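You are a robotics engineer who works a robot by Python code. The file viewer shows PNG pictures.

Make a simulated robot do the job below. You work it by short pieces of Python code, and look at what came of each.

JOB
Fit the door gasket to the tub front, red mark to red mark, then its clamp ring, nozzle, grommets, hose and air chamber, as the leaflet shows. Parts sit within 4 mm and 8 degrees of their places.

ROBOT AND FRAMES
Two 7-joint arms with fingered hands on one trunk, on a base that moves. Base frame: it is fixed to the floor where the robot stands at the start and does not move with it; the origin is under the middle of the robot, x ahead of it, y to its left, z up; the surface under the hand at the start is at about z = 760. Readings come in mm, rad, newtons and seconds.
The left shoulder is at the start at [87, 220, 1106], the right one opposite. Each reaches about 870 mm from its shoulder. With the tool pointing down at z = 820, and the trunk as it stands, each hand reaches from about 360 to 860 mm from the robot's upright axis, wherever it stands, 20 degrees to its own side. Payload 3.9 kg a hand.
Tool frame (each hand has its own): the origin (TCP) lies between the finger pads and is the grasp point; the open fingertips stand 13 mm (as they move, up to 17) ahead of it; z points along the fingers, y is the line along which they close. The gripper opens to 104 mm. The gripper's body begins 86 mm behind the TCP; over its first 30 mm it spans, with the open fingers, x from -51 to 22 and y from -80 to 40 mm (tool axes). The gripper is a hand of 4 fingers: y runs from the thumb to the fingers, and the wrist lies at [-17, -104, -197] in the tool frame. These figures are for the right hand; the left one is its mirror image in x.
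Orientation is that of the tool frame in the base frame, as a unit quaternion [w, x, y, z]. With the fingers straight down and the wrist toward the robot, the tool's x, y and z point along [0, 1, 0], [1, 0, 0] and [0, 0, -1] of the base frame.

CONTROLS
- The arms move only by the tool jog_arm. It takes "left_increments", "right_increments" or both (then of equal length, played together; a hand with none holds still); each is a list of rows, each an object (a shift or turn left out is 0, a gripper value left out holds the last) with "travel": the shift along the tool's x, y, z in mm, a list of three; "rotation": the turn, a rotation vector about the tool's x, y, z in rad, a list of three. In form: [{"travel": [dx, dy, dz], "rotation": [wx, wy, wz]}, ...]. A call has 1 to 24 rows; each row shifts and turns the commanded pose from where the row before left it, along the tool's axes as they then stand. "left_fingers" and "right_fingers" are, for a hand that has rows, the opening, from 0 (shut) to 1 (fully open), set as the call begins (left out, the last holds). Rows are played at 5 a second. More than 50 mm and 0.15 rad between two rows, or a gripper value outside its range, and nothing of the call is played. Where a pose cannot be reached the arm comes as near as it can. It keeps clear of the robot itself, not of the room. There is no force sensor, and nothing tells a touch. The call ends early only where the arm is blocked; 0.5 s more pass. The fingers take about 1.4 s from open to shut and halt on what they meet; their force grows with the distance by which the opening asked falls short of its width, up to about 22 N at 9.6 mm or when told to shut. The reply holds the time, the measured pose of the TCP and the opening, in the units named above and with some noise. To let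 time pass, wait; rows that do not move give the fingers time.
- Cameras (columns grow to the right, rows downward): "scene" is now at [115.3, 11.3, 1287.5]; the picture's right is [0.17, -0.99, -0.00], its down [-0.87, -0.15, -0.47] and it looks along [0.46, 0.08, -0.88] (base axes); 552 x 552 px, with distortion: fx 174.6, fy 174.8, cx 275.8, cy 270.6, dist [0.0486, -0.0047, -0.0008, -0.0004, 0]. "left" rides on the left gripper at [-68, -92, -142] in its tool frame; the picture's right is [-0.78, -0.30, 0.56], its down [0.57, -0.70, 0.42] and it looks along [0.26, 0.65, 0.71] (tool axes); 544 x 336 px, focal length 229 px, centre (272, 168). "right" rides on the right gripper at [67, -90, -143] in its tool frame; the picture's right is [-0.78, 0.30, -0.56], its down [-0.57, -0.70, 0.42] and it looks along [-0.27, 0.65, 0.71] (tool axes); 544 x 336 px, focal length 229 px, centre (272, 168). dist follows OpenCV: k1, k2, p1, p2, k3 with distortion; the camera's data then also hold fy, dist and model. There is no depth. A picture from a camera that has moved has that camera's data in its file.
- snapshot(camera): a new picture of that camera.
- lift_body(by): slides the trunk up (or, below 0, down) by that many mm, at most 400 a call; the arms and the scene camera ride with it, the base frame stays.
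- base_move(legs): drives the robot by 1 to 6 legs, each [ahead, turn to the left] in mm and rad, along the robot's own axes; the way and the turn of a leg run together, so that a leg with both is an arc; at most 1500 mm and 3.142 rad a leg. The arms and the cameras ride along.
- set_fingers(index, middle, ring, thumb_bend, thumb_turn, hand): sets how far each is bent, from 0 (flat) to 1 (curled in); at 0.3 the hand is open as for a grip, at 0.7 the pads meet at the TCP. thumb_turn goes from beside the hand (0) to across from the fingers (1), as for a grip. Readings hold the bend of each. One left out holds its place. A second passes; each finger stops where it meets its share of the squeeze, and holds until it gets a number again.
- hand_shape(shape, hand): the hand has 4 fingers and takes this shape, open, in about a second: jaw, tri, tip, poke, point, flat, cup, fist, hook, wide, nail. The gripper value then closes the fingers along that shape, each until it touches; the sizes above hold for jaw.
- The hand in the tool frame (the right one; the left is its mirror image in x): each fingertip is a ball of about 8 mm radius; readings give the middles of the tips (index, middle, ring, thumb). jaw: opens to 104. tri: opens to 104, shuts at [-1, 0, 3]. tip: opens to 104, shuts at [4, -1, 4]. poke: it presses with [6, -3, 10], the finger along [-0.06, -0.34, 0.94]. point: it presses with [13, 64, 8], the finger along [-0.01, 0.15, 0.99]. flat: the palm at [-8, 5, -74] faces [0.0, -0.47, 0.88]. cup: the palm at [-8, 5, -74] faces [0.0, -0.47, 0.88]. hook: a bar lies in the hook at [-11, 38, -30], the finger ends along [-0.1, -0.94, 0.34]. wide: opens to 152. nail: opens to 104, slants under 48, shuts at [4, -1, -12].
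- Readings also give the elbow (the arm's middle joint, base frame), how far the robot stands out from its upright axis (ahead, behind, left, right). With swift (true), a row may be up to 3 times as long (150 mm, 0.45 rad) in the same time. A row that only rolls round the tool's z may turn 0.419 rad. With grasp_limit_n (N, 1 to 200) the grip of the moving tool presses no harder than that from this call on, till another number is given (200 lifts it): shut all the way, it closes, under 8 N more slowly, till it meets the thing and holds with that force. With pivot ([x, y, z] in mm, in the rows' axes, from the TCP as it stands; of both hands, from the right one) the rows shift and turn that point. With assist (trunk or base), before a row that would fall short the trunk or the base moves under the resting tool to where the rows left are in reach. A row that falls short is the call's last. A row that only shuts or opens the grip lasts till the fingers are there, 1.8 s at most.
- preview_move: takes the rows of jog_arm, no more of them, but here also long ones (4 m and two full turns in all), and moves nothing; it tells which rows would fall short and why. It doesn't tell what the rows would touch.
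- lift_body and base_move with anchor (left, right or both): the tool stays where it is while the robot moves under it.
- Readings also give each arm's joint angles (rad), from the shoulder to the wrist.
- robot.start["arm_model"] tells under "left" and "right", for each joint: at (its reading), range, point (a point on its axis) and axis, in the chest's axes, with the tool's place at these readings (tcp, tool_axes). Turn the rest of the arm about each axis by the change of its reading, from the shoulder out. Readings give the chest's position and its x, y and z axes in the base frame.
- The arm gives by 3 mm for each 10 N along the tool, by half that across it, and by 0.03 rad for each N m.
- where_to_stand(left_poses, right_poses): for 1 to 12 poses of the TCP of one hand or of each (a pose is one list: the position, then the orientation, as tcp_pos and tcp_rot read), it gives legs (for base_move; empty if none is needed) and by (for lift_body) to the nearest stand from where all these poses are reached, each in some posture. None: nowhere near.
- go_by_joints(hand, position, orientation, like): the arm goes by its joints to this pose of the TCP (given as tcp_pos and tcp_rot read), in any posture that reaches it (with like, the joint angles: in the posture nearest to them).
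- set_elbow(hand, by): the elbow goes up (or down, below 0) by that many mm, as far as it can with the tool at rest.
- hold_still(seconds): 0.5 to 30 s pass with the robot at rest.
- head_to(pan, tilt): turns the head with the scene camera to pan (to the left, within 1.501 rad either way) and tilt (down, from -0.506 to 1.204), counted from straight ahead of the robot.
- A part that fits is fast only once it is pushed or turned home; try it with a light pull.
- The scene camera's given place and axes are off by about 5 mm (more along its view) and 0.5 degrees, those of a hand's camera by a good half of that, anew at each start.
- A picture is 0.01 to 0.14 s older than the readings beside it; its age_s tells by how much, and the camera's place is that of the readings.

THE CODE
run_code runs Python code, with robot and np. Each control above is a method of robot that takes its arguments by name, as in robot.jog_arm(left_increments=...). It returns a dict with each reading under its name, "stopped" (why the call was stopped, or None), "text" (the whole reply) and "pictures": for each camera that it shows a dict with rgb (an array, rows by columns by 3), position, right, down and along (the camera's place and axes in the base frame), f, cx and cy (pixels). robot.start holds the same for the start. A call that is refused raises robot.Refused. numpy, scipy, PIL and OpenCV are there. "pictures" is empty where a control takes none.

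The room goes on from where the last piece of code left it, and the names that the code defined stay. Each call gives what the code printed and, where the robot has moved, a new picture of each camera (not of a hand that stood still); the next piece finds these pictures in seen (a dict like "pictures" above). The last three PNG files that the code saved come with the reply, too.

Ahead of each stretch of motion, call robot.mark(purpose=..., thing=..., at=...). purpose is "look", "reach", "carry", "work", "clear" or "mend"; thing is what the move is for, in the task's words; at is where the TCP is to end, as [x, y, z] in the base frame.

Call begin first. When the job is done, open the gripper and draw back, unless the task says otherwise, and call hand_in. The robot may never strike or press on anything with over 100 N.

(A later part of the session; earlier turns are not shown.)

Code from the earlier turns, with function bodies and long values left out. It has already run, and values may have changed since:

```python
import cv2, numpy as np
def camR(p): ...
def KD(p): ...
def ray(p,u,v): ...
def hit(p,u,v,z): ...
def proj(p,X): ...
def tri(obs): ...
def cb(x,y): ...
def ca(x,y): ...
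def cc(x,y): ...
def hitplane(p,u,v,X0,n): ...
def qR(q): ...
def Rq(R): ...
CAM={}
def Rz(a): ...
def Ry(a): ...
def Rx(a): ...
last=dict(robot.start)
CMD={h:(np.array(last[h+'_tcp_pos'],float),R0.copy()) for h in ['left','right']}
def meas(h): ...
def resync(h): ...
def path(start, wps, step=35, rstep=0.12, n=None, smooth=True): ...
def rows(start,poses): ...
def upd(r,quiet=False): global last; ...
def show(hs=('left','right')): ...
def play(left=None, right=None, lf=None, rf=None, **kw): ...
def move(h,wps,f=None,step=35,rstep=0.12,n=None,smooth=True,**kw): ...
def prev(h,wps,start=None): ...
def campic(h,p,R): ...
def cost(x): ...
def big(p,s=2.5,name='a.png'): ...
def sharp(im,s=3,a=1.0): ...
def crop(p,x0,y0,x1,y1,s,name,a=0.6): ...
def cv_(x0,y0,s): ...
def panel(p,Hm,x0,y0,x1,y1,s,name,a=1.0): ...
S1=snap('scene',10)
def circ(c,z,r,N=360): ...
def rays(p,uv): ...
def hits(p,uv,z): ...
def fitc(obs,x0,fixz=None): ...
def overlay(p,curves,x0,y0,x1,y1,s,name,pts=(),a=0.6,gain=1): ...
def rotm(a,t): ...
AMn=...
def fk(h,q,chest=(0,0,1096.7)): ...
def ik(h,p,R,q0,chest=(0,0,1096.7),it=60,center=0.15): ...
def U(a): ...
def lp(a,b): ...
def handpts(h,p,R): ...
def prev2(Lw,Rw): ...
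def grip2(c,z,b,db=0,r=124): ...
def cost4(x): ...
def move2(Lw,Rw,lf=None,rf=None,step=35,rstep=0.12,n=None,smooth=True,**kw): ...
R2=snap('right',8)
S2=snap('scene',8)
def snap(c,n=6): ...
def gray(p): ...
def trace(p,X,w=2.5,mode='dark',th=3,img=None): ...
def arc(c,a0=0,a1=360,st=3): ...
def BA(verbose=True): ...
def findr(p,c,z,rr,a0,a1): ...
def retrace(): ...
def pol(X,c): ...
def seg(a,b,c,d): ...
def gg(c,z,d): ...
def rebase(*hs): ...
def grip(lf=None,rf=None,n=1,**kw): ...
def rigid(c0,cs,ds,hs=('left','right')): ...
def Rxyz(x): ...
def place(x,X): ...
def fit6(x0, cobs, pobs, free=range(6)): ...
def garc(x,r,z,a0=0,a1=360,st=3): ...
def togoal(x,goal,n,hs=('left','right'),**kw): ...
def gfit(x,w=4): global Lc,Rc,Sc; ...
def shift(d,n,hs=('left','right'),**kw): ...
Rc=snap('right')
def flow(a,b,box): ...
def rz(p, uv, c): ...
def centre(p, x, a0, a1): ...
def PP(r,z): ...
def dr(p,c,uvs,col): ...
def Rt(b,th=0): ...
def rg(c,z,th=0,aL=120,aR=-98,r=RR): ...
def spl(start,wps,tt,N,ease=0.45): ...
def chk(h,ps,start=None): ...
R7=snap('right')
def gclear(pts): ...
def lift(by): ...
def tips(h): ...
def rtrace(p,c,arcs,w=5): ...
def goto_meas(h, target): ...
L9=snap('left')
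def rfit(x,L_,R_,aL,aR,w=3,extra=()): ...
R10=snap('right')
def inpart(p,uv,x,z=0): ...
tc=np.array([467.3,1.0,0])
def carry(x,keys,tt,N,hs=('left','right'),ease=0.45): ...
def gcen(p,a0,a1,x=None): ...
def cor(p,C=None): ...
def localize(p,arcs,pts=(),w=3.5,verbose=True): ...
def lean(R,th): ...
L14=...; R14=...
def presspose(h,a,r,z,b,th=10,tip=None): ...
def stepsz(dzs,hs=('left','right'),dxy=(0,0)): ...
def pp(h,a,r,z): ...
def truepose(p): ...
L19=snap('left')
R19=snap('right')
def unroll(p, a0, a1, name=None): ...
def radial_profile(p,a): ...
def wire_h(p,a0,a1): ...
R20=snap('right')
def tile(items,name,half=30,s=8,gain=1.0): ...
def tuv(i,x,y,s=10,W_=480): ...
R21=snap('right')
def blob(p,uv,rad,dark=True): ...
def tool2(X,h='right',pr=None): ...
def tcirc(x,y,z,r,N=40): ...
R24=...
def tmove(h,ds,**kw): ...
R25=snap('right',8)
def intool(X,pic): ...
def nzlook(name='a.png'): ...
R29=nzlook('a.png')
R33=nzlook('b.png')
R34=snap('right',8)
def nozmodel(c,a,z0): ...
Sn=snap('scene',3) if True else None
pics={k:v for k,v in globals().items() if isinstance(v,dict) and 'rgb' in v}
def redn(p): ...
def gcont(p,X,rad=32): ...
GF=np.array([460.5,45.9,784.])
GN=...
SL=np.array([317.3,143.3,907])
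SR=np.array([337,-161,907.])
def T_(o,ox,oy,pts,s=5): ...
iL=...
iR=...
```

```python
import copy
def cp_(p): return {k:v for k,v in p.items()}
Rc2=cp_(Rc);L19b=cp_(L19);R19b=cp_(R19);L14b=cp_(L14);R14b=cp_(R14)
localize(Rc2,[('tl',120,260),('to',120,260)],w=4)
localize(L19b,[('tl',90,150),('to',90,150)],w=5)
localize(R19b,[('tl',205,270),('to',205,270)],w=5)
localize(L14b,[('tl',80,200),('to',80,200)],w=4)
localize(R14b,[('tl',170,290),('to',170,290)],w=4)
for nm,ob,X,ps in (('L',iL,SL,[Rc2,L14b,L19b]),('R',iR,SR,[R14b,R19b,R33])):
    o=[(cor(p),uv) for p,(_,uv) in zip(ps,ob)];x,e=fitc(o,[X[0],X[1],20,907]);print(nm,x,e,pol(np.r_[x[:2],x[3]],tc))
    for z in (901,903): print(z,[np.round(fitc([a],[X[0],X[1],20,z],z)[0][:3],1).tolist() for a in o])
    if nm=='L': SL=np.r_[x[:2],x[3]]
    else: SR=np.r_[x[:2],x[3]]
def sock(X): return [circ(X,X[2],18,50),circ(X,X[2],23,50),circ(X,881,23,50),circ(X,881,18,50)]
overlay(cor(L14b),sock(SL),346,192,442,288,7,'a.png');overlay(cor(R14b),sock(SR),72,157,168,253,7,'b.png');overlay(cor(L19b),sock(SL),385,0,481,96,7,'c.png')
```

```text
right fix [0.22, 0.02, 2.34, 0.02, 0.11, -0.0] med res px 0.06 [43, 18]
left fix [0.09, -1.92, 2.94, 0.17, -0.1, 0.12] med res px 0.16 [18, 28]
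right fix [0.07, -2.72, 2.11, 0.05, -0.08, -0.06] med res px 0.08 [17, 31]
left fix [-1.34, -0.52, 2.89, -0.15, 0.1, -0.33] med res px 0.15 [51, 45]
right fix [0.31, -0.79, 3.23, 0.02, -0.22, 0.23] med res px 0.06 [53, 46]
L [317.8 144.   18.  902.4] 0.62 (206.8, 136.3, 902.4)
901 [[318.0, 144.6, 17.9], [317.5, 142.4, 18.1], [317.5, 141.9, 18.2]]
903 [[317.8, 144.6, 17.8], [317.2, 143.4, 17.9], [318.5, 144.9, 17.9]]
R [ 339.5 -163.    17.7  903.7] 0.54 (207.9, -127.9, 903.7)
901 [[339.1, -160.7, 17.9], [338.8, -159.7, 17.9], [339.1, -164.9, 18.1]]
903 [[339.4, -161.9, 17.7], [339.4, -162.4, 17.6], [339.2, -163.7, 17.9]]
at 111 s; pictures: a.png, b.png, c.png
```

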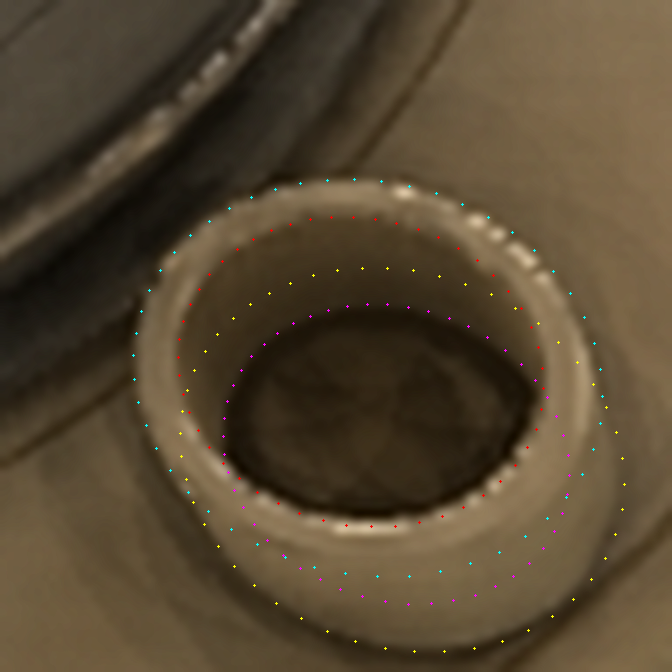

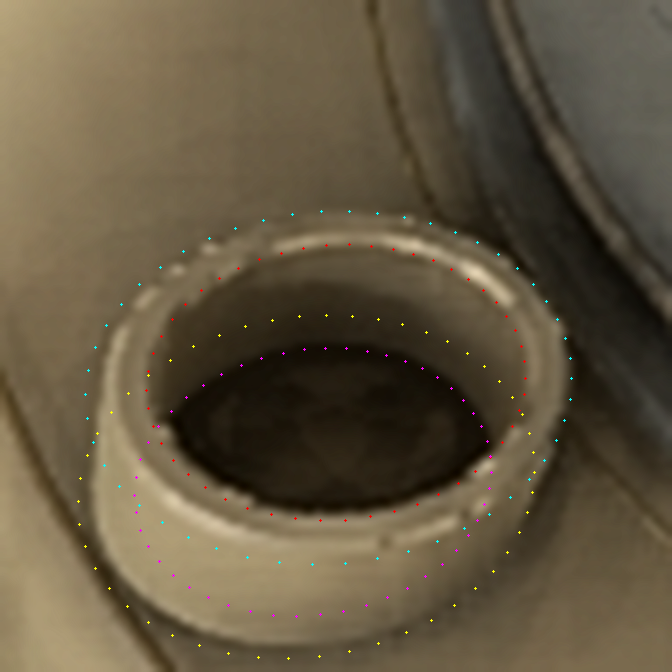

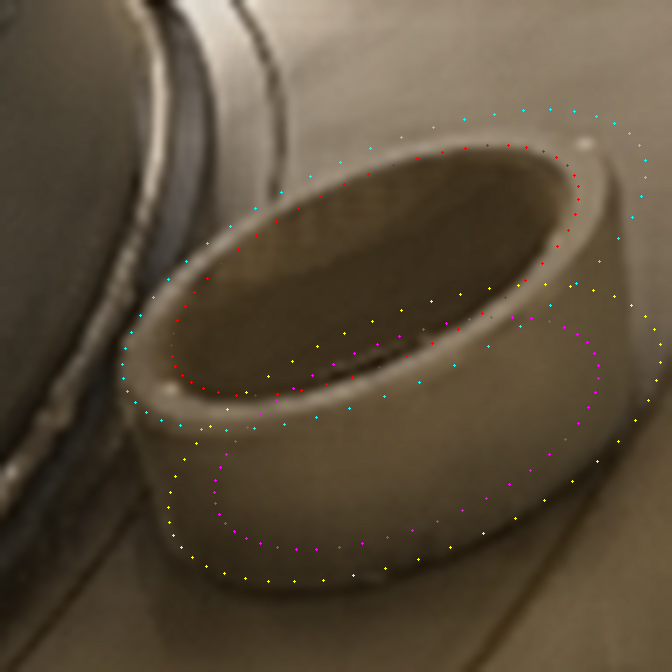

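```python
SL=np.array([317.9,144.0,903.]);SR=np.array([339.4,-162.5,903.])
print(last['right_fingertips'],last['right_bend'],last['chest position'],last['right_joint angles']);print(AMn['right']['rg'])
from scipy.spatial import cKDTree
def polyl(P_,st=2):
    P_=np.array(P_,float);return np.vstack([a+(b-a)*np.linspace(0,1,max(2,int(np.linalg.norm(b-a)/st)))[:,None] for a,b in zip(P_[:-1],P_[1:])])
PROF=cKDTree(polyl([[230,760],[230,874],[146,874],[146,925],[119,935],[117,977],[136,977],[136,966],[150,952],[164.5,941],[165,892],[175,886],[236,881],[247,860],[247,760]]))
NZP=np.vstack([polyl([[387.7,-129.2,964],[387.7,-129.2,987]]),polyl([[387.7,-129.2,987],[374,-151.5,987]])])
def envd(X):
    X=np.atleast_2d(X);r_=np.linalg.norm(X[:,:2]-tc[:2],axis=1);d=PROF.query(np.c_[r_,X[:,2]])[0]
    return np.minimum(d,np.linalg.norm(X[:,None]-NZP[None],axis=2).min(1)-7)
HS={'wrist':([-17,-104,-197],50),'neck':([-14,-70,-150],42),'palm':([-14,-35,-100],38),'cam':([70,-97,-151],30),'brk':([35,-100,-172],15),'kn1':([12,62,-45],13),'kn3':([-38,55,-50],14),'th':([0,-58,-45],15)}
def hclear(p,R,elb=None):
    o={k:round(float(envd(p+R@np.array(c,float))[0]-r_)) for k,(c,r_) in HS.items()}
    if elb is not None:
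        w=p+R@np.array(HS['wrist'][0],float);o['fore']=round(float(envd(polyl([w,elb],10)).min()-42))
    return o
q0=np.array(last['right_joint angles'])
for nm,G_ in (('far',GF),('near',GN)):
    for b in (75,90,105,120,135,150):
        for cz in (1330,1391,1450):
            q=q0.copy()
            for s_ in np.linspace(0,1,8): q,e,mg,pts=ik('right',(1-s_)*CMD['right'][0]+s_*np.r_[G_[:2],1000],Rt(-31+(b+31)*s_),q,(0,0,cz),it=30)
            q,e,mg,pts=ik('right',np.r_[G_[:2],785],Rt(b),q,(0,0,cz))
            print(nm,b,cz,round(e,1),round(mg,2),np.round(q,1).tolist(),np.round(pts[3]),hclear(np.r_[G_[:2],785],Rt(b),pts[3]))
```

```text
[[10.2, 34.3, 4.2], [-10.5, 33.4, 4.8], [-30.6, -6.6, -53.7], [-0.5, -35.2, 2.1]] [0.5, 0.5, 0.95, 0.5, 1.0] [0.1, -1.2, 1392.3] [0.257, 0.77, -1.119, 2.363, -0.091, -1.878, 1.756]
[[-1.2  3. ]
 [-0.4  2.6]
 [-2.6  2.6]
 [ 0.   2.5]
 [-2.9  2.9]
 [-2.   2. ]
 [-3.   3. ]]
far 75 1330 0.0 0.82 [0.5, 0.4, -1.1, 1.5, 0.8, -0.7, -0.4] [ 223. -304. 1093.] {'wrist': 5, 'neck': 48, 'palm': 84, 'cam': -15, 'brk': 24, 'kn1': 45, 'kn3': 47, 'th': 114, 'fore': -24}
far 75 1391 0.0 0.74 [0.5, 0.3, -1.2, 1.2, 1.0, -0.6, -0.5] [ 236. -279. 1155.] {'wrist': 5, 'neck': 48, 'palm': 84, 'cam': -15, 'brk': 24, 'kn1': 45, 'kn3': 47, 'th': 114, 'fore': -9}
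far 75 1450 0.0 0.58 [0.6, 0.2, -1.3, 0.9, 1.3, -0.4, -0.7] [ 249. -230. 1216.] {'wrist': 5, 'neck': 48, 'palm': 84, 'cam': -15, 'brk': 24, 'kn1': 45, 'kn3': 47, 'th': 114, 'fore': 0}
far 90 1330 0.0 0.81 [0.6, 0.4, -1.1, 1.4, 1.1, -0.8, -0.8] [ 250. -296. 1109.] {'wrist': 7, 'neck': 51, 'palm': 80, 'cam': -4, 'brk': 34, 'kn1': 45, 'kn3': 43, 'th': 123, 'fore': -12}
far 90 1391 0.0 0.7 [0.6, 0.3, -1.2, 1.1, 1.3, -0.7, -0.9] [ 255. -262. 1165.] {'wrist': 7, 'neck': 51, 'palm': 80, 'cam': -4, 'brk': 34, 'kn1': 45, 'kn3': 43, 'th': 123, 'fore': -1}
far 90 1450 0.0 0.45 [0.6, 0.0, -1.1, 0.6, 1.5, -0.6, -1.3] [ 257. -190. 1224.] {'wrist': 7, 'neck': 51, 'palm': 80, 'cam': -4, 'brk': 34, 'kn1': 45, 'kn3': 43, 'th': 123, 'fore': 11}
far 105 1330 0.0 0.76 [0.7, 0.4, -1.1, 1.3, 1.4, -0.9, -1.1] [ 271. -277. 1120.] {'wrist': 4, 'neck': 46, 'palm': 72, 'cam': 6, 'brk': 40, 'kn1': 46, 'kn3': 40, 'th': 124, 'fore': -4}
far 105 1391 0.0 0.6 [0.7, 0.2, -1.1, 1.0, 1.4, -0.9, -1.3] [ 270. -232. 1173.] {'wrist': 4, 'neck': 46, 'palm': 72, 'cam': 6, 'brk': 40, 'kn1': 46, 'kn3': 40, 'th': 124, 'fore': 9}
far 105 1450 22.7 0.33 [0.7, -0.1, -1.1, 0.4, 1.6, -0.9, -1.7] [ 265. -153. 1238.] {'wrist': 4, 'neck': 46, 'palm': 72, 'cam': 6, 'brk': 40, 'kn1': 46, 'kn3': 40, 'th': 124, 'fore': 12}
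far 120 1330 0.0 0.68 [0.7, 0.3, -1.1, 1.1, 1.5, -1.1, -1.4] [ 290. -249. 1132.] {'wrist': -3, 'neck': 36, 'palm': 63, 'cam': 12, 'brk': 42, 'kn1': 48, 'kn3': 38, 'th': 116, 'fore': 5}
far 120 1391 0.0 0.46 [0.8, 0.1, -1.1, 0.7, 1.5, -1.0, -1.7] [ 284. -186. 1189.] {'wrist': -3, 'neck': 36, 'palm': 63, 'cam': 12, 'brk': 42, 'kn1': 48, 'kn3': 38, 'th': 116, 'fore': 5}
far 120 1450 49.6 0.25 [0.8, -0.1, -1.1, 0.3, 1.6, -1.0, -1.9] [ 268. -129. 1250.] {'wrist': -3, 'neck': 36, 'palm': 63, 'cam': 12, 'brk': 42, 'kn1': 48, 'kn3': 38, 'th': 116, 'fore': 5}
far 135 1330 0.0 0.58 [0.8, 0.2, -1.2, 0.9, 1.6, -1.2, -1.7] [ 305. -214. 1146.] {'wrist': -13, 'neck': 24, 'palm': 55, 'cam': 15, 'brk': 39, 'kn1': 51, 'kn3': 38, 'th': 105, 'fore': -5}
far 135 1391 14.6 0.25 [0.9, -0.1, -1.1, 0.3, 1.6, -1.2, -2.0] [ 288. -121. 1215.] {'wrist': -13, 'neck': 24, 'palm': 55, 'cam': 15, 'brk': 39, 'kn1': 51, 'kn3': 38, 'th': 105, 'fore': -5}
far 135 1450 74.5 0.12 [0.8, -0.2, -1.1, 0.2, 1.6, -1.1, -2.1] [ 266. -103. 1262.] {'wrist': -13, 'neck': 24, 'palm': 55, 'cam': 15, 'brk': 39, 'kn1': 51, 'kn3': 38, 'th': 105, 'fore': -5}
far 150 1330 0.0 0.43 [0.9, 0.0, -1.2, 0.7, 1.6, -1.4, -2.0] [ 311. -166. 1162.] {'wrist': -25, 'neck': 12, 'palm': 47, 'cam': 12, 'brk': 31, 'kn1': 56, 'kn3': 38, 'th': 94, 'fore': -17}
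far 150 1391 38.0 0.14 [0.9, -0.2, -1.2, 0.2, 1.6, -1.3, -2.2] [ 282.  -95. 1225.] {'wrist': -25, 'neck': 12, 'palm': 47, 'cam': 12, 'brk': 31, 'kn1': 56, 'kn3': 38, 'th': 94, 'fore': -17}
far 150 1450 89.2 0.38 [0.8, -0.0, -1.3, 0.6, 1.6, -1.3, -2.1] [ 272. -164. 1241.] {'wrist': -25, 'neck': 12, 'palm': 47, 'cam': 12, 'brk': 31, 'kn1': 56, 'kn3': 38, 'th': 94, 'fore': -17}
near 75 1330 0.0 0.79 [0.2, 0.5, -1.1, 1.7, 0.6, -0.8, -0.3] [ 154. -328. 1071.] {'wrist': -45, 'neck': -18, 'palm': 26, 'cam': -14, 'brk': -10, 'kn1': 35, 'kn3': 59, 'th': 48, 'fore': -37}
near 75 1391 0.0 0.85 [0.3, 0.4, -1.2, 1.5, 0.7, -0.6, -0.3] [ 178. -316. 1136.] {'wrist': -45, 'neck': -18, 'palm': 26, 'cam': -14, 'brk': -10, 'kn1': 35, 'kn3': 59, 'th': 48, 'fore': -37}
near 75 1450 0.0 0.76 [0.4, 0.4, -1.4, 1.2, 0.8, -0.4, -0.3] [ 203. -288. 1197.] {'wrist': -45, 'neck': -18, 'palm': 26, 'cam': -14, 'brk': -10, 'kn1': 35, 'kn3': 59, 'th': 48, 'fore': -37}
near 90 1330 0.0 0.82 [0.4, 0.5, -1.1, 1.7, 0.9, -0.8, -0.6] [ 192. -331. 1087.] {'wrist': -28, 'neck': -1, 'palm': 32, 'cam': -29, 'brk': -8, 'kn1': 32, 'kn3': 46, 'th': 59, 'fore': -31}
near 90 1391 0.0 0.85 [0.4, 0.4, -1.3, 1.5, 1.0, -0.6, -0.7] [ 211. -312. 1150.] {'wrist': -28, 'neck': -1, 'palm': 32, 'cam': -29, 'brk': -8, 'kn1': 32, 'kn3': 46, 'th': 59, 'fore': -27}
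near 90 1450 0.0 0.73 [0.5, 0.3, -1.4, 1.2, 1.2, -0.5, -0.9] [ 227. -276. 1208.] {'wrist': -28, 'neck': -1, 'palm': 32, 'cam': -29, 'brk': -8, 'kn1': 32, 'kn3': 46, 'th': 59, 'fore': -24}
near 105 1330 0.0 0.9 [0.5, 0.5, -1.2, 1.6, 1.2, -0.9, -0.9] [ 227. -324. 1103.] {'wrist': -6, 'neck': 18, 'palm': 38, 'cam': -19, 'brk': -12, 'kn1': 31, 'kn3': 36, 'th': 71, 'fore': -24}
near 105 1391 0.0 0.8 [0.5, 0.4, -1.2, 1.4, 1.3, -0.8, -1.1] [ 234. -296. 1158.] {'wrist': -6, 'neck': 18, 'palm': 38, 'cam': -19, 'brk': -12, 'kn1': 31, 'kn3': 36, 'th': 71, 'fore': -15}
near 105 1450 0.0 0.65 [0.5, 0.2, -1.3, 1.0, 1.4, -0.7, -1.3] [ 236. -251. 1209.] {'wrist': -6, 'neck': 18, 'palm': 38, 'cam': -19, 'brk': -12, 'kn1': 31, 'kn3': 36, 'th': 71, 'fore': -10}
near 120 1330 0.0 0.85 [0.6, 0.5, -1.2, 1.5, 1.3, -1.0, -1.2] [ 254. -307. 1116.] {'wrist': 18, 'neck': 36, 'palm': 43, 'cam': -26, 'brk': 9, 'kn1': 31, 'kn3': 29, 'th': 85, 'fore': -14}
near 120 1391 0.0 0.73 [0.6, 0.3, -1.2, 1.3, 1.4, -0.9, -1.4] [ 251. -273. 1164.] {'wrist': 18, 'neck': 36, 'palm': 43, 'cam': -26, 'brk': 9, 'kn1': 31, 'kn3': 29, 'th': 85, 'fore': -2}
near 120 1450 0.0 0.53 [0.6, 0.1, -1.2, 0.9, 1.5, -0.9, -1.6] [ 247. -215. 1215.] {'wrist': 18, 'neck': 36, 'palm': 43, 'cam': -26, 'brk': 9, 'kn1': 31, 'kn3': 29, 'th': 85, 'fore': 8}
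near 135 1330 0.0 0.79 [0.7, 0.4, -1.3, 1.4, 1.5, -1.1, -1.4] [ 278. -283. 1128.] {'wrist': 41, 'neck': 52, 'palm': 45, 'cam': -16, 'brk': 32, 'kn1': 31, 'kn3': 26, 'th': 97, 'fore': 1}
near 135 1391 0.0 0.64 [0.7, 0.2, -1.3, 1.1, 1.5, -1.1, -1.6] [ 267. -244. 1172.] {'wrist': 41, 'neck': 52, 'palm': 45, 'cam': -16, 'brk': 32, 'kn1': 31, 'kn3': 26, 'th': 97, 'fore': 14}
near 135 1450 0.0 0.34 [0.7, -0.1, -1.2, 0.5, 1.5, -1.1, -2.0] [ 258. -157. 1231.] {'wrist': 41, 'neck': 52, 'palm': 45, 'cam': -16, 'brk': 32, 'kn1': 31, 'kn3': 26, 'th': 97, 'fore': 32}
near 150 1330 0.0 0.72 [0.8, 0.3, -1.3, 1.3, 1.6, -1.3, -1.7] [ 296. -256. 1140.] {'wrist': 52, 'neck': 57, 'palm': 43, 'cam': 7, 'brk': 55, 'kn1': 31, 'kn3': 25, 'th': 105, 'fore': 18}
near 150 1391 0.0 0.54 [0.7, 0.1, -1.3, 1.0, 1.5, -1.2, -1.9] [ 280. -209. 1182.] {'wrist': 52, 'neck': 57, 'palm': 43, 'cam': 7, 'brk': 55, 'kn1': 31, 'kn3': 25, 'th': 105, 'fore': 33}
near 150 1450 18.6 0.26 [0.7, -0.1, -1.3, 0.4, 1.6, -1.2, -2.1] [ 259. -132. 1241.] {'wrist': 52, 'neck': 57, 'palm': 43, 'cam': 7, 'brk': 55, 'kn1': 31, 'kn3': 25, 'th': 105, 'fore': 52}
at 111 s; pictures: none, as the robot has not moved
```

```python
def handfrom(p):
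    c,M=CAM[p['cam']];R=camR(p)@M.T;return np.array(p['position'])-R@c,R
def sph_overlay(p,hp,h,name,s=3,box=None,HS_=None):
    q=cor(p);P_,R=hp;cv=[]
    for k,(c,r_) in (HS_ or HS).items():
        c=np.array(c,float)*[1 if h=='right' else -1,1,1];X=P_+R@c;d=X-q['position'];d/=np.linalg.norm(d);a=np.cross(d,[0,0,1.]);a/=np.linalg.norm(a);b=np.cross(d,a)
        t=np.linspace(0,2*np.pi,50)[:,None];cv.append(X+r_*(a*np.cos(t)+b*np.sin(t)))
    H_,W__=p['rgb'].shape[:2];box=box or (0,0,W__,H_)
    overlay(q,cv,*box,s,name,pts=[P_],gain=1.3)
for a,b in (('R2','L2'),('R6','L6'),('R7','L7'),('R8','L8'),('R9','L9'),('R10','L10'),('R11','L11'),('R13','L13'),('R14','L14'),('R15','L15'),('R17','L17'),('R19','L19'),('L2','R2'),('L6','R6'),('L9','R9'),('L11','R11'),('L14','R14'),('L19','R19')):
    P_,R=handfrom(globals()[b]);q=cor(globals()[a]);X=P_+R@np.array([0,-104,-197]);Xc=(X-q['position'])@camR(q)
    if Xc[2]>0: print(a,np.round(proj(q,X)[0]),np.round(Xc[2]))
sph_overlay(S2,handfrom(R2),'right','a.png',5,(250,130,450,330))
sph_overlay(Sn,meas('left'),'left','b.png',8,(100,200,220,290))
sph_overlay(Sn,meas('right'),'right','c.png',6,(285,240,455,370))
```

```text
R2 [ 171. -163.] 269.0
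R6 [530. -75.] 137.0
R7 [ 360. -213.] 245.0
R8 [ 361. -213.] 246.0
R9 [ 361. -216.] 245.0
R10 [ 361. -217.] 245.0
R11 [ 362. -211.] 247.0
R13 [ 358. -205.] 254.0
R14 [273. -71.] 394.0
R15 [309. -88.] 452.0
R17 [303. -84.] 474.0
R19 [307. -92.] 468.0
L9 [ 186. -225.] 243.0
L11 [ 187. -224.] 243.0
L14 [276. -72.] 395.0
L19 [238. -90.] 472.0
at 111 s; pictures: a.png, b.png, c.png
```

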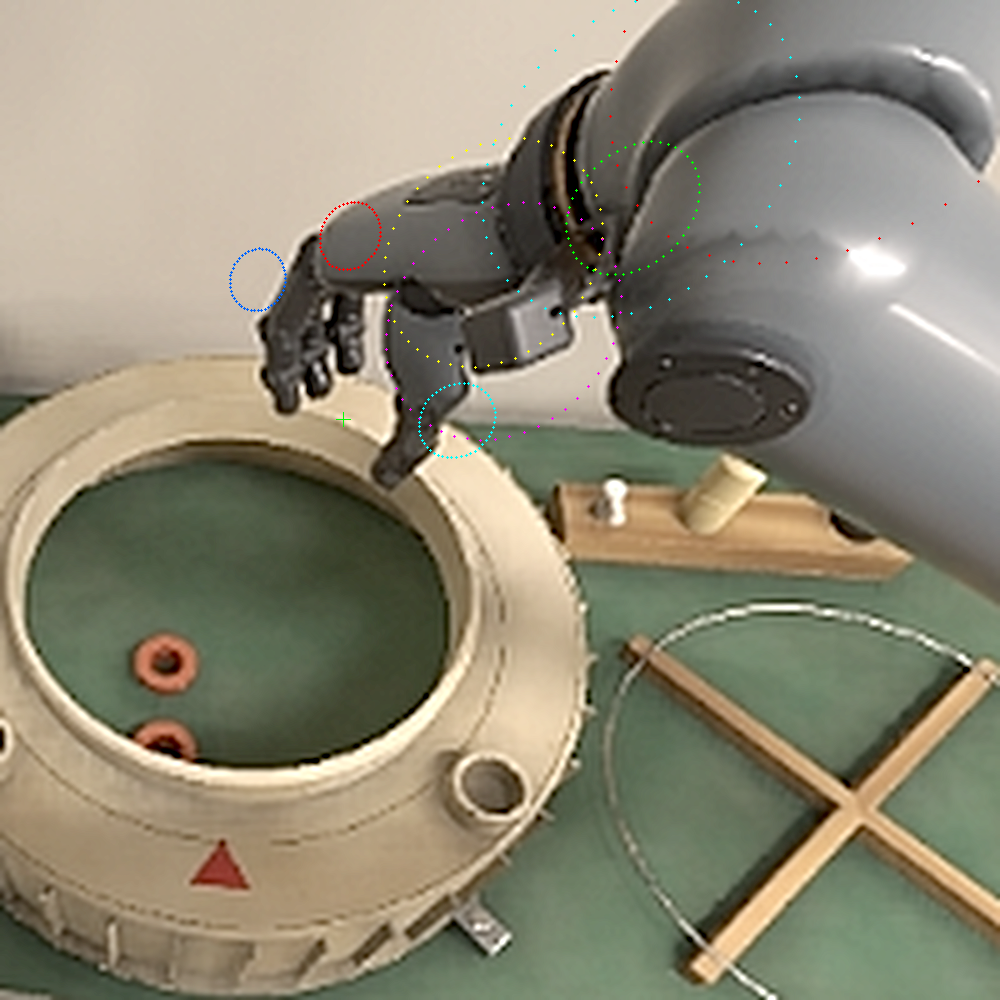

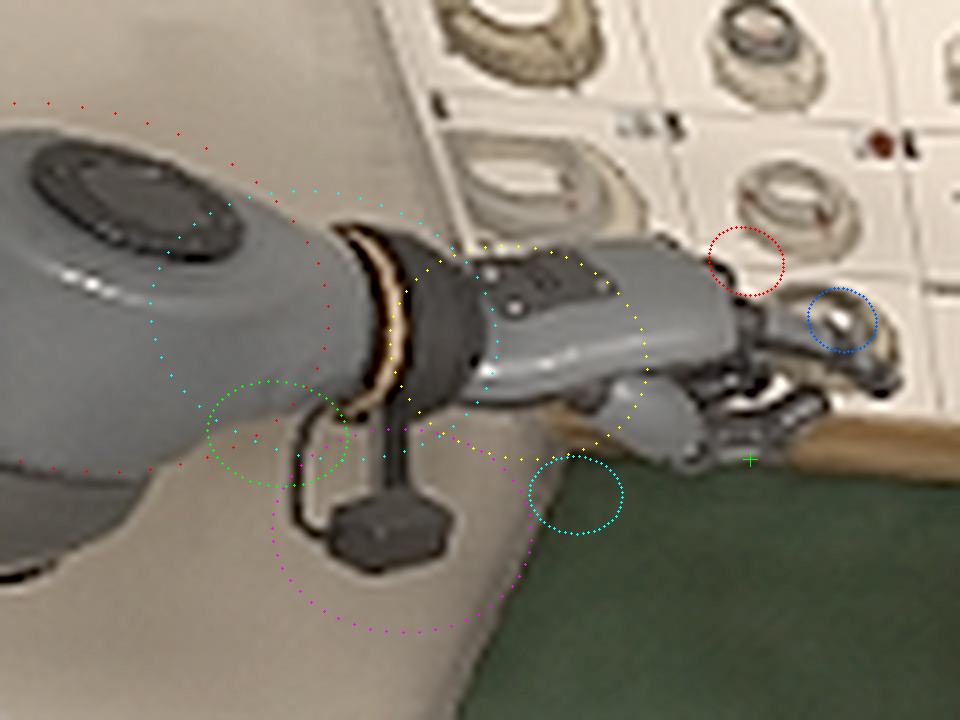

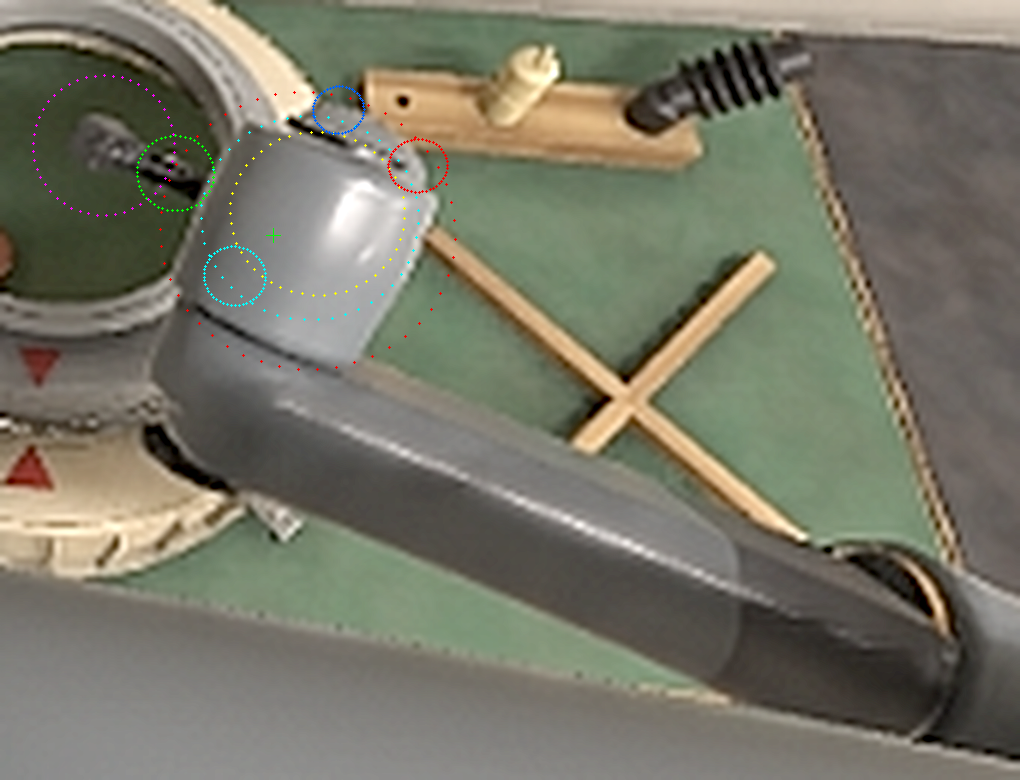

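```python
HS={'neck':([-15,-82,-156],34),'flange':([-14,-55,-120],33),'palm':([-14,-15,-92],34),'palm2':([-14,15,-70],34),'cam':([69,-95,-149],19),'brk':([40,-85,-145],10),'cable':([45,-105,-165],10),'kn1':([12,55,-35],13),'kn3':([-38,40,-45],14),'th':([0,-50,-45],16)}
def armsph(h,q,chest,sg=1):
    x,Q,pts,axs=fk(h,q,chest);s=1 if h=='right' else -1
    w=x+Q@np.array([-17*s,-104,-197.]);a=axs[5]*sg;e=pts[3];o={}
    for k,(c,r_) in HS.items(): o[k]=(x+Q@(np.array(c,float)*[s,1,1]),r_)
    # wrist drum: sample its rims
    b=np.cross(a,[0,0,1.]);b/=np.linalg.norm(b);c=np.cross(a,b);t=np.linspace(0,2*np.pi,24,endpoint=False)[:,None]
    o['drum']=(np.vstack([w+a*d+29*(b*np.cos(t)+c*np.sin(t)) for d in (-30,-10,15,35,55,74)]),8)
    f=(e-w)/np.linalg.norm(e-w);b=np.cross(a,f)
    o['fore']=(np.vstack([w+f*l+a*(60-max(0,l-30)*0.3)+b*k for l in range(0,230,12) for k in (-12,12)]),25)
    return o
def aclear(h,q,chest,sg=1):
    return {k:round(float(envd(c).min()-r_)) for k,(c,r_) in armsph(h,q,chest,sg).items()}
q0=np.array(last['right_joint angles']);chest=np.array(last['chest position'])
x,Q,pts,axs=fk('right',q0,chest);print(np.round(pts),np.round(axs,2),x,meas('right')[0])
for sg in (1,-1):
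    o=armsph('right',q0,chest,sg);overlay(cor(Sn),[o['drum'][0],o['fore'][0]],285,240,455,370,5,'ab'[sg<0]+'.png')
```

```text
[[  70. -155. 1392.]
 [  75. -224. 1393.]
 [  95. -284. 1333.]
 [ 156. -402. 1178.]
 [ 195. -297. 1168.]
 [ 290.  -87. 1236.]
 [ 319. -105. 1192.]] [[-0.  -1.   0.3]
 [-1.  -0.1 -0.2]
 [ 0.2 -0.7 -0.7]
 [ 0.8 -0.2  0.5]
 [ 0.2  1.   0.1]
 [ 0.8 -0.2  0.6]
 [ 0.5 -0.3 -0.8]] [ 388.4 -127.1 1039. ] [ 388.  -126.2 1037.5]
at 111 s; pictures: a.png, b.png
```

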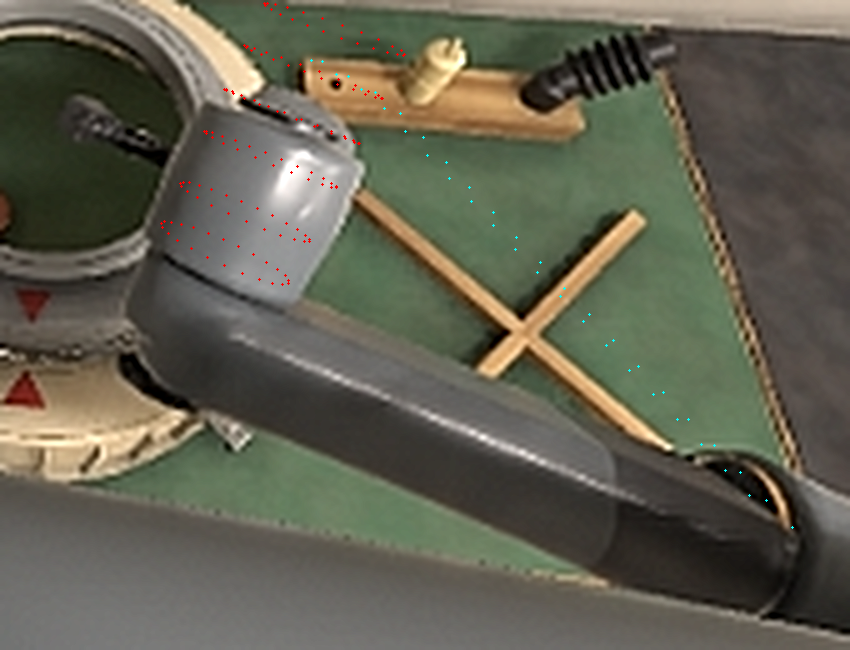

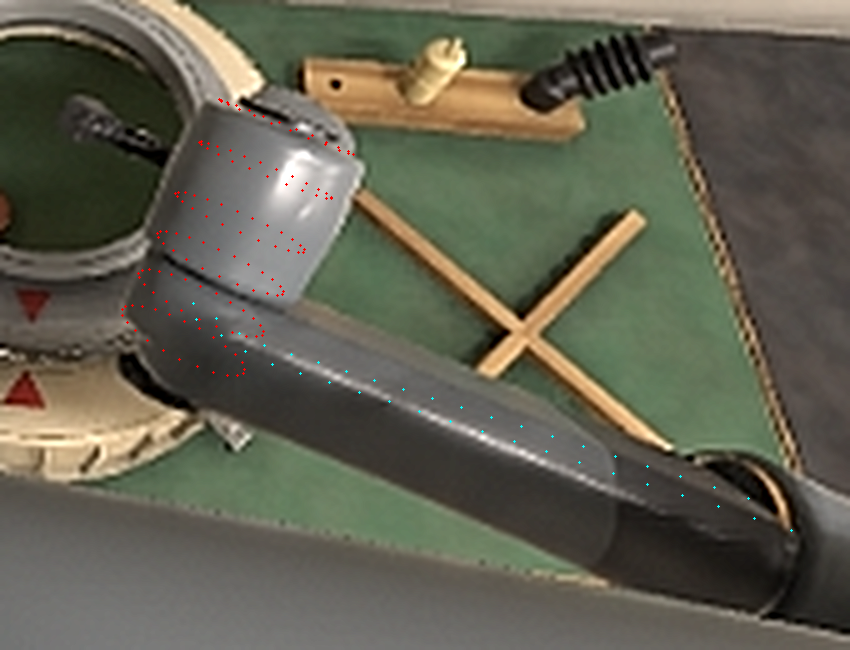

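```python
def armsph(h,q,chest,sg=-1):
    x,Q,pts,axs=fk(h,q,chest);s=1 if h=='right' else -1
    w=x+Q@np.array([-17*s,-104,-197.]);a=axs[5]*sg;e=pts[3];o={}
    for k,(c,r_) in HS.items(): o[k]=(x+Q@(np.array(c,float)*[s,1,1]),r_)
    b=np.cross(a,[0,0,1.]);b/=np.linalg.norm(b);c=np.cross(a,b);t=np.linspace(0,2*np.pi,24,endpoint=False)[:,None]
    o['drum']=(np.vstack([w+a*d+27*(b*np.cos(t)+c*np.sin(t)) for d in (-26,-10,10,30,50,68,85)]),8)
    f=axs[4]*np.sign(axs[4]@(e-w));b=np.cross(a,f)
    o['fore']=(np.vstack([w+f*l+a*(70-max(0,l-40)*0.2)+b*k for l in range(0,230,12) for k in (-12,12)]),23)
    return o
def aclear(h,q,chest,sg=-1):
    return {k:round(float(envd(c).min()-r_)) for k,(c,r_) in armsph(h,q,chest,sg).items()}
o=armsph('right',q0,chest);overlay(cor(Sn),[o['drum'][0],o['fore'][0]],285,240,455,370,5,'a.png')
def swivel(h,q,p,R,chest,d):
    # step along the null space
    q=q.copy()
    for i in range(int(abs(d)/0.05)):
        x,Q,pts,axs=fk(h,q,chest);J=np.r_[np.cross(axs,x-pts).T/300,axs.T];n_=np.linalg.svd(J)[2][-1]
        if (fk(h,q+1e-3*n_,chest)[2][3][2]-pts[3][2])*d<0: n_=-n_
        q,e,mg,pts=ik(h,p,R,q+0.05*n_,chest,it=4,center=0)
    return q
def Rl(b,lx=0,ly=0): return Rt(b)@Rx(lx)@Ry(ly)
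QQ={}
for nm,G_,bs in (('far',GF,(75,90,105,120,135)),('near',GN,(135,150,165))):
    for b in bs:
        cz=1391;q=q0.copy();p_=np.r_[G_[:2],785]
        for s_ in np.linspace(0,1,8): q,e,mg,pts=ik('right',(1-s_)*CMD['right'][0]+s_*np.r_[G_[:2],1000],Rt(-31+(b+31)*s_),q,(0,0,cz),it=30)
        q,e,mg,pts=ik('right',p_,Rt(b),q,(0,0,cz));QQ[nm,b]=q
        for d in (0,0.5,1.0):
            q2=swivel('right',q,p_,Rt(b),(0,0,cz),d);x,Q,pts,axs=fk('right',q2,(0,0,cz))
            c=aclear('right',q2,(0,0,cz))
            print(nm,b,d,round(np.linalg.norm(x-p_),1),np.round(q2,1).tolist(),np.round(pts[3]),np.round(-axs[5],2),{k:v for k,v in c.items() if v<25})
```

```text
far 75 0 0.0 [0.5, 0.3, -1.2, 1.2, 1.0, -0.6, -0.5] [ 236. -279. 1155.] [-0.8  0.6  0.3] {'cam': -2, 'cable': 19, 'drum': 10, 'fore': 7}
far 75 0.5 0.0 [0.7, 0.4, -1.5, 1.3, 1.0, -0.4, -0.2] [ 278. -286. 1190.] [-0.9  0.4  0.1] {'cam': -2, 'cable': 19, 'drum': -5, 'fore': -3}
far 75 1.0 0.0 [0.9, 0.4, -1.8, 1.2, 1.0, -0.2, 0.1] [ 308. -276. 1219.] [-1.   0.2 -0.1] {'cam': -2, 'cable': 19, 'drum': -7, 'fore': -16}
far 90 0 0.0 [0.6, 0.3, -1.2, 1.1, 1.3, -0.7, -0.9] [ 255. -262. 1165.] [-0.6  0.6  0.5] {'cam': 9, 'drum': 12}
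far 90 0.5 0.0 [0.8, 0.3, -1.5, 1.2, 1.5, -0.5, -0.9] [ 295. -266. 1201.] [-0.6  0.6  0.5] {'cam': 9, 'drum': 12}
far 90 1.0 0.0 [1.0, 0.3, -1.8, 1.1, 1.9, -0.3, -0.9] [ 326. -249. 1236.] [-0.6  0.7  0.5] {'cam': 9, 'drum': 12}
far 105 0 0.0 [0.7, 0.2, -1.1, 1.0, 1.4, -0.9, -1.3] [ 270. -232. 1173.] [-0.4  0.7  0.6] {'cam': 19, 'drum': 12}
far 105 0.5 0.0 [0.8, 0.3, -1.4, 1.0, 1.8, -0.7, -1.3] [ 301. -235. 1204.] [-0.4  0.7  0.6] {'cam': 19, 'drum': 12}
far 105 1.0 0.0 [1.0, 0.2, -1.7, 0.9, 2.1, -0.6, -1.4] [ 325. -221. 1232.] [-0.3  0.7  0.6] {'cam': 19, 'drum': 11}
far 120 0 0.0 [0.8, 0.1, -1.1, 0.7, 1.5, -1.0, -1.7] [ 284. -186. 1189.] [-0.3  0.7  0.6] {'drum': 2}
far 120 0.5 0.0 [0.9, 0.1, -1.4, 0.7, 1.9, -0.9, -1.7] [ 305. -186. 1210.] [-0.3  0.8  0.6] {'drum': 2}
far 120 1.0 0.0 [1.0, 0.1, -1.7, 0.6, 2.3, -0.9, -1.8] [ 317. -170. 1229.] [-0.2  0.8  0.6] {'drum': 2}
far 135 0 13.9 [0.9, -0.1, -1.1, 0.3, 1.6, -1.2, -2.0] [ 288. -121. 1215.] [-0.2  0.8  0.5] {'drum': 4}
far 135 0.5 13.7 [0.9, -0.1, -1.1, 0.3, 1.6, -1.2, -2.0] [ 289. -123. 1215.] [-0.2  0.8  0.5] {'drum': 4}
far 135 1.0 13.2 [0.9, -0.1, -1.1, 0.3, 1.6, -1.2, -2.0] [ 289. -126. 1213.] [-0.2  0.8  0.6] {'drum': 3}
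near 135 0 0.0 [0.7, 0.2, -1.3, 1.1, 1.5, -1.1, -1.6] [ 267. -244. 1172.] [-0.5  0.6  0.6] {'palm2': 15, 'cam': -4}
near 135 0.5 0.0 [0.9, 0.3, -1.5, 1.1, 1.8, -0.9, -1.6] [ 304. -240. 1207.] [-0.5  0.6  0.6] {'palm2': 15, 'cam': -4}
near 135 1.0 0.0 [1.0, 0.2, -1.8, 1.1, 2.1, -0.8, -1.7] [ 330. -219. 1241.] [-0.4  0.7  0.6] {'palm2': 15, 'cam': -4}
near 150 0 0.0 [0.7, 0.1, -1.3, 1.0, 1.5, -1.2, -1.9] [ 280. -209. 1182.] [-0.5  0.6  0.6] {'palm2': 11, 'cam': 19}
near 150 0.5 0.0 [0.9, 0.2, -1.6, 0.9, 1.9, -1.1, -1.9] [ 309. -203. 1213.] [-0.5  0.7  0.6] {'palm2': 11, 'cam': 19}
near 150 1.0 0.0 [1.1, 0.1, -1.9, 0.9, 2.2, -1.0, -2.0] [ 328. -180. 1242.] [-0.4  0.7  0.6] {'palm2': 11, 'cam': 19}
near 165 0 0.0 [0.8, 0.0, -1.4, 0.8, 1.6, -1.3, -2.1] [ 284. -170. 1192.] [-0.5  0.7  0.5] {'palm2': 8, 'drum': 24}
near 165 0.5 0.0 [1.0, 0.0, -1.7, 0.8, 1.9, -1.2, -2.1] [ 306. -162. 1217.] [-0.5  0.7  0.5] {'palm2': 8, 'drum': 23}
near 165 1.0 0.0 [1.1, -0.0, -1.9, 0.7, 2.3, -1.1, -2.2] [ 315. -139. 1239.] [-0.5  0.7  0.5] {'palm2': 8, 'drum': 19}
at 111 s; pictures: a.png
```

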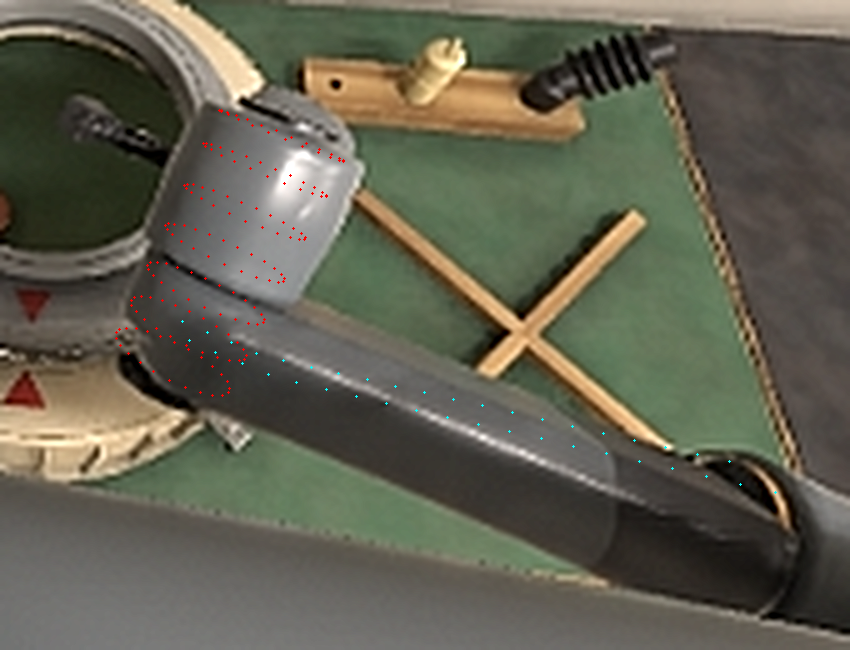

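```python
HX=np.array([678,-530,835.])
for k,p in pics.items():
    if 'cam' not in p: continue
    q=cor(p);Xc=(HX-q['position'])@camR(q)
    if Xc[2]<0.3*np.linalg.norm(Xc): continue
    u,v=proj(q,HX)[0];H_,W__=p['rgb'].shape[:2]
    if (8<u<W__-8 and 8<v<H_-8): print(k,int(u),int(v),round(float(q['f']/Xc[2]),2),np.round(q['position']),end='; ')
tile([(S1,HX),(R7,HX),(R10,HX),(R20,HX),(R21,HX),(L9,HX)],'a.png',half=48,s=5,gain=1.5)
```

```text
S1 464 207 0.29 [ 109.    8. 1285.]; R1 301 268 0.4 [ 464. -178. 1304.]; S2 439 227 0.25 [ 110.    8. 1386.]; S3 439 227 0.25 [ 109.    8. 1384.]; S5 408 253 0.2 [ 110.    9. 1563.]; L6 389 13 0.5 [ 458.  -73. 1167.]; R6 380 159 0.3 [ 297.  148. 1169.]; S6 407 253 0.2 [ 111.    8. 1566.]; Rc 402 151 0.32 [ 297.  148. 1120.]; Sc 407 253 0.2 [ 108.    8. 1566.]; Ra 402 151 0.32 [ 297.  148. 1120.]; Rp 401 151 0.32 [ 296.  148. 1119.]; L7 217 157 0.38 [ 237. -266. 1175.]; R7 335 254 0.48 [ 317. -704. 1177.]; S7 407 253 0.2 [ 110.    7. 1566.]; L8 135 105 0.52 [ 238. -265.  955.]; R8 454 230 0.71 [ 317. -704.  958.]; S8 447 220 0.26 [ 109.    8. 1348.]; L9 120 96 0.55 [ 238. -266.  928.]; R9 479 222 0.76 [ 317. -708.  928.]; L10 209 152 0.4 [ 237. -265. 1147.]; R10 347 250 0.5 [ 318. -708. 1146.]; L11 241 26 0.31 [ 306.  202. 1148.]; S11 407 253 0.2 [ 109.    8. 1565.]; L12 238 22 0.31 [ 305.  200. 1132.]; S12 407 253 0.2 [ 109.    8. 1565.]; L13 241 21 0.31 [ 305.  205. 1117.]; S13 407 253 0.2 [ 103.    8. 1565.]; Lq 277 72 0.28 [ 288.  233. 1091.]; L14 278 71 0.28 [ 286.  234. 1090.]; S14 407 253 0.2 [ 108.    8. 1565.]; L15 259 55 0.28 [ 432.  322. 1079.]; L16 252 46 0.29 [ 431.  320. 1039.]; L17 237 49 0.28 [ 375.  336. 1006.]; Lx 237 49 0.28 [ 375.  336. 1006.]; L18 238 51 0.28 [ 376.  336. 1007.]; L19 238 50 0.28 [ 378.  337.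 1027.]; R20 290 107 0.6 [ 723. -198. 1050.]; S20 431 233 0.24 [ 109.    8. 1420.]; R21 322 86 0.68 [ 728. -201.  985.]; R22 336 72 0.72 [ 728. -199.  958.]; R23 311 94 0.65 [ 726. -200. 1007.]; R24 330 137 0.34 [ 346.  -26. 1184.]; S24 405 255 0.2 [ 109.    8. 1581.]; R25 339 133 0.35 [ 349.  -20. 1152.]; R26 342 130 0.36 [ 346.  -21. 1139.]; R27 343 129 0.36 [ 346.  -21. 1131.]; R28 342 130 0.36 [ 347.  -21. 1137.]; R29 343 129 0.36 [ 346.  -21. 1130.]; S29 405 255 0.2 [ 107.    8. 1582.]; R30 344 129 0.36 [ 348.  -21. 1133.]; R31 343 130 0.36 [ 347.  -22. 1138.]; R32 343 129 0.36 [ 346.  -21. 1130.]; R33 344 129 0.36 [ 347.  -21. 1132.]; R34 331 138 0.34 [ 347.  -21. 1184.]; S34 405 255 0.2 [ 109.    8. 1581.]; Sn 405 255 0.2 [ 109.    8. 1581.]; Rn_ 331 138 0.34 [ 347.  -20. 1182.]; tile origin 417 159
tile origin 287 207
tile origin 299 202
tile origin 242 59
tile origin 274 39
tile origin 72 48
at 111 s; pictures: a.png
```

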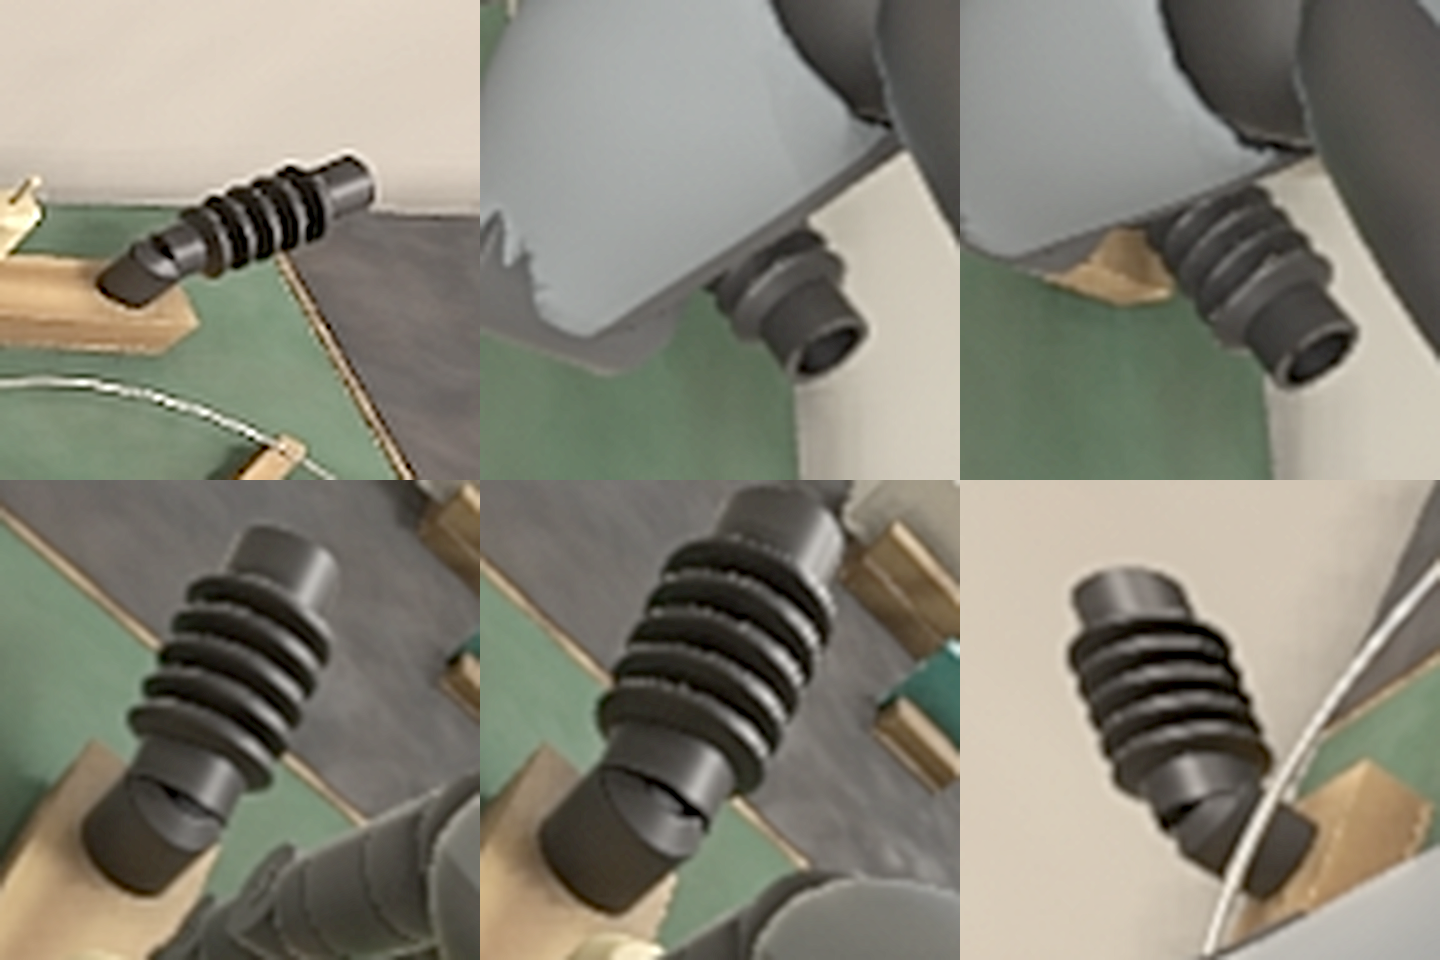

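```python
def tp(o,ox,oy,x,y,s=5): return (o[0]+(x-ox+.5)/s-.5,o[1]+(y-oy+.5)/s-.5)
print(tri([(cor(R7),*tp((287,207),480,0,828,350)),(cor(R10),*tp((299,202),960,0,1318,358)),(cor(S1),*tp((417,159),0,0,364,179)),(cor(R20),*tp((242,59),0,480,287,556)),(cor(L9),*tp((72,48),960,480,1131,592))]))
print(tri([(cor(S1),*tp((417,159),0,0,152,257)),(cor(R20),*tp((242,59),0,480,172,803)),(cor(R21),*tp((274,39),480,480,648,812)),(cor(L9),*tp((72,48),960,480,1222,825))]))
print(tri([(cor(S1),*tp((417,159),0,0,124,285)),(cor(R20),*tp((242,59),0,480,135,848)),(cor(R21),*tp((274,39),480,480,598,858)),(cor(L9),*tp((72,48),960,480,1272,850))]))
```

```text
(array([ 699.5, -571.2,  868.9]), [array([0.3, 1. ]), array([0.6, 0.7]), array([-1.2,  0.5]), array([1.9, 0.3]), array([-0.5,  1.1])])
(array([ 679.8, -496.1,  815.8]), [array([0.8, 0.4]), array([0. , 0.6]), array([-0.8, -0.5]), array([-1. ,  0.6])])
(array([ 678.3, -495.5,  794.3]), [array([ 1. , -0.2]), array([ 0.7, -0.6]), array([ 0.2, -0. ]), array([0.8, 2.2])])
at 111 s; pictures: none, as the robot has not moved
```

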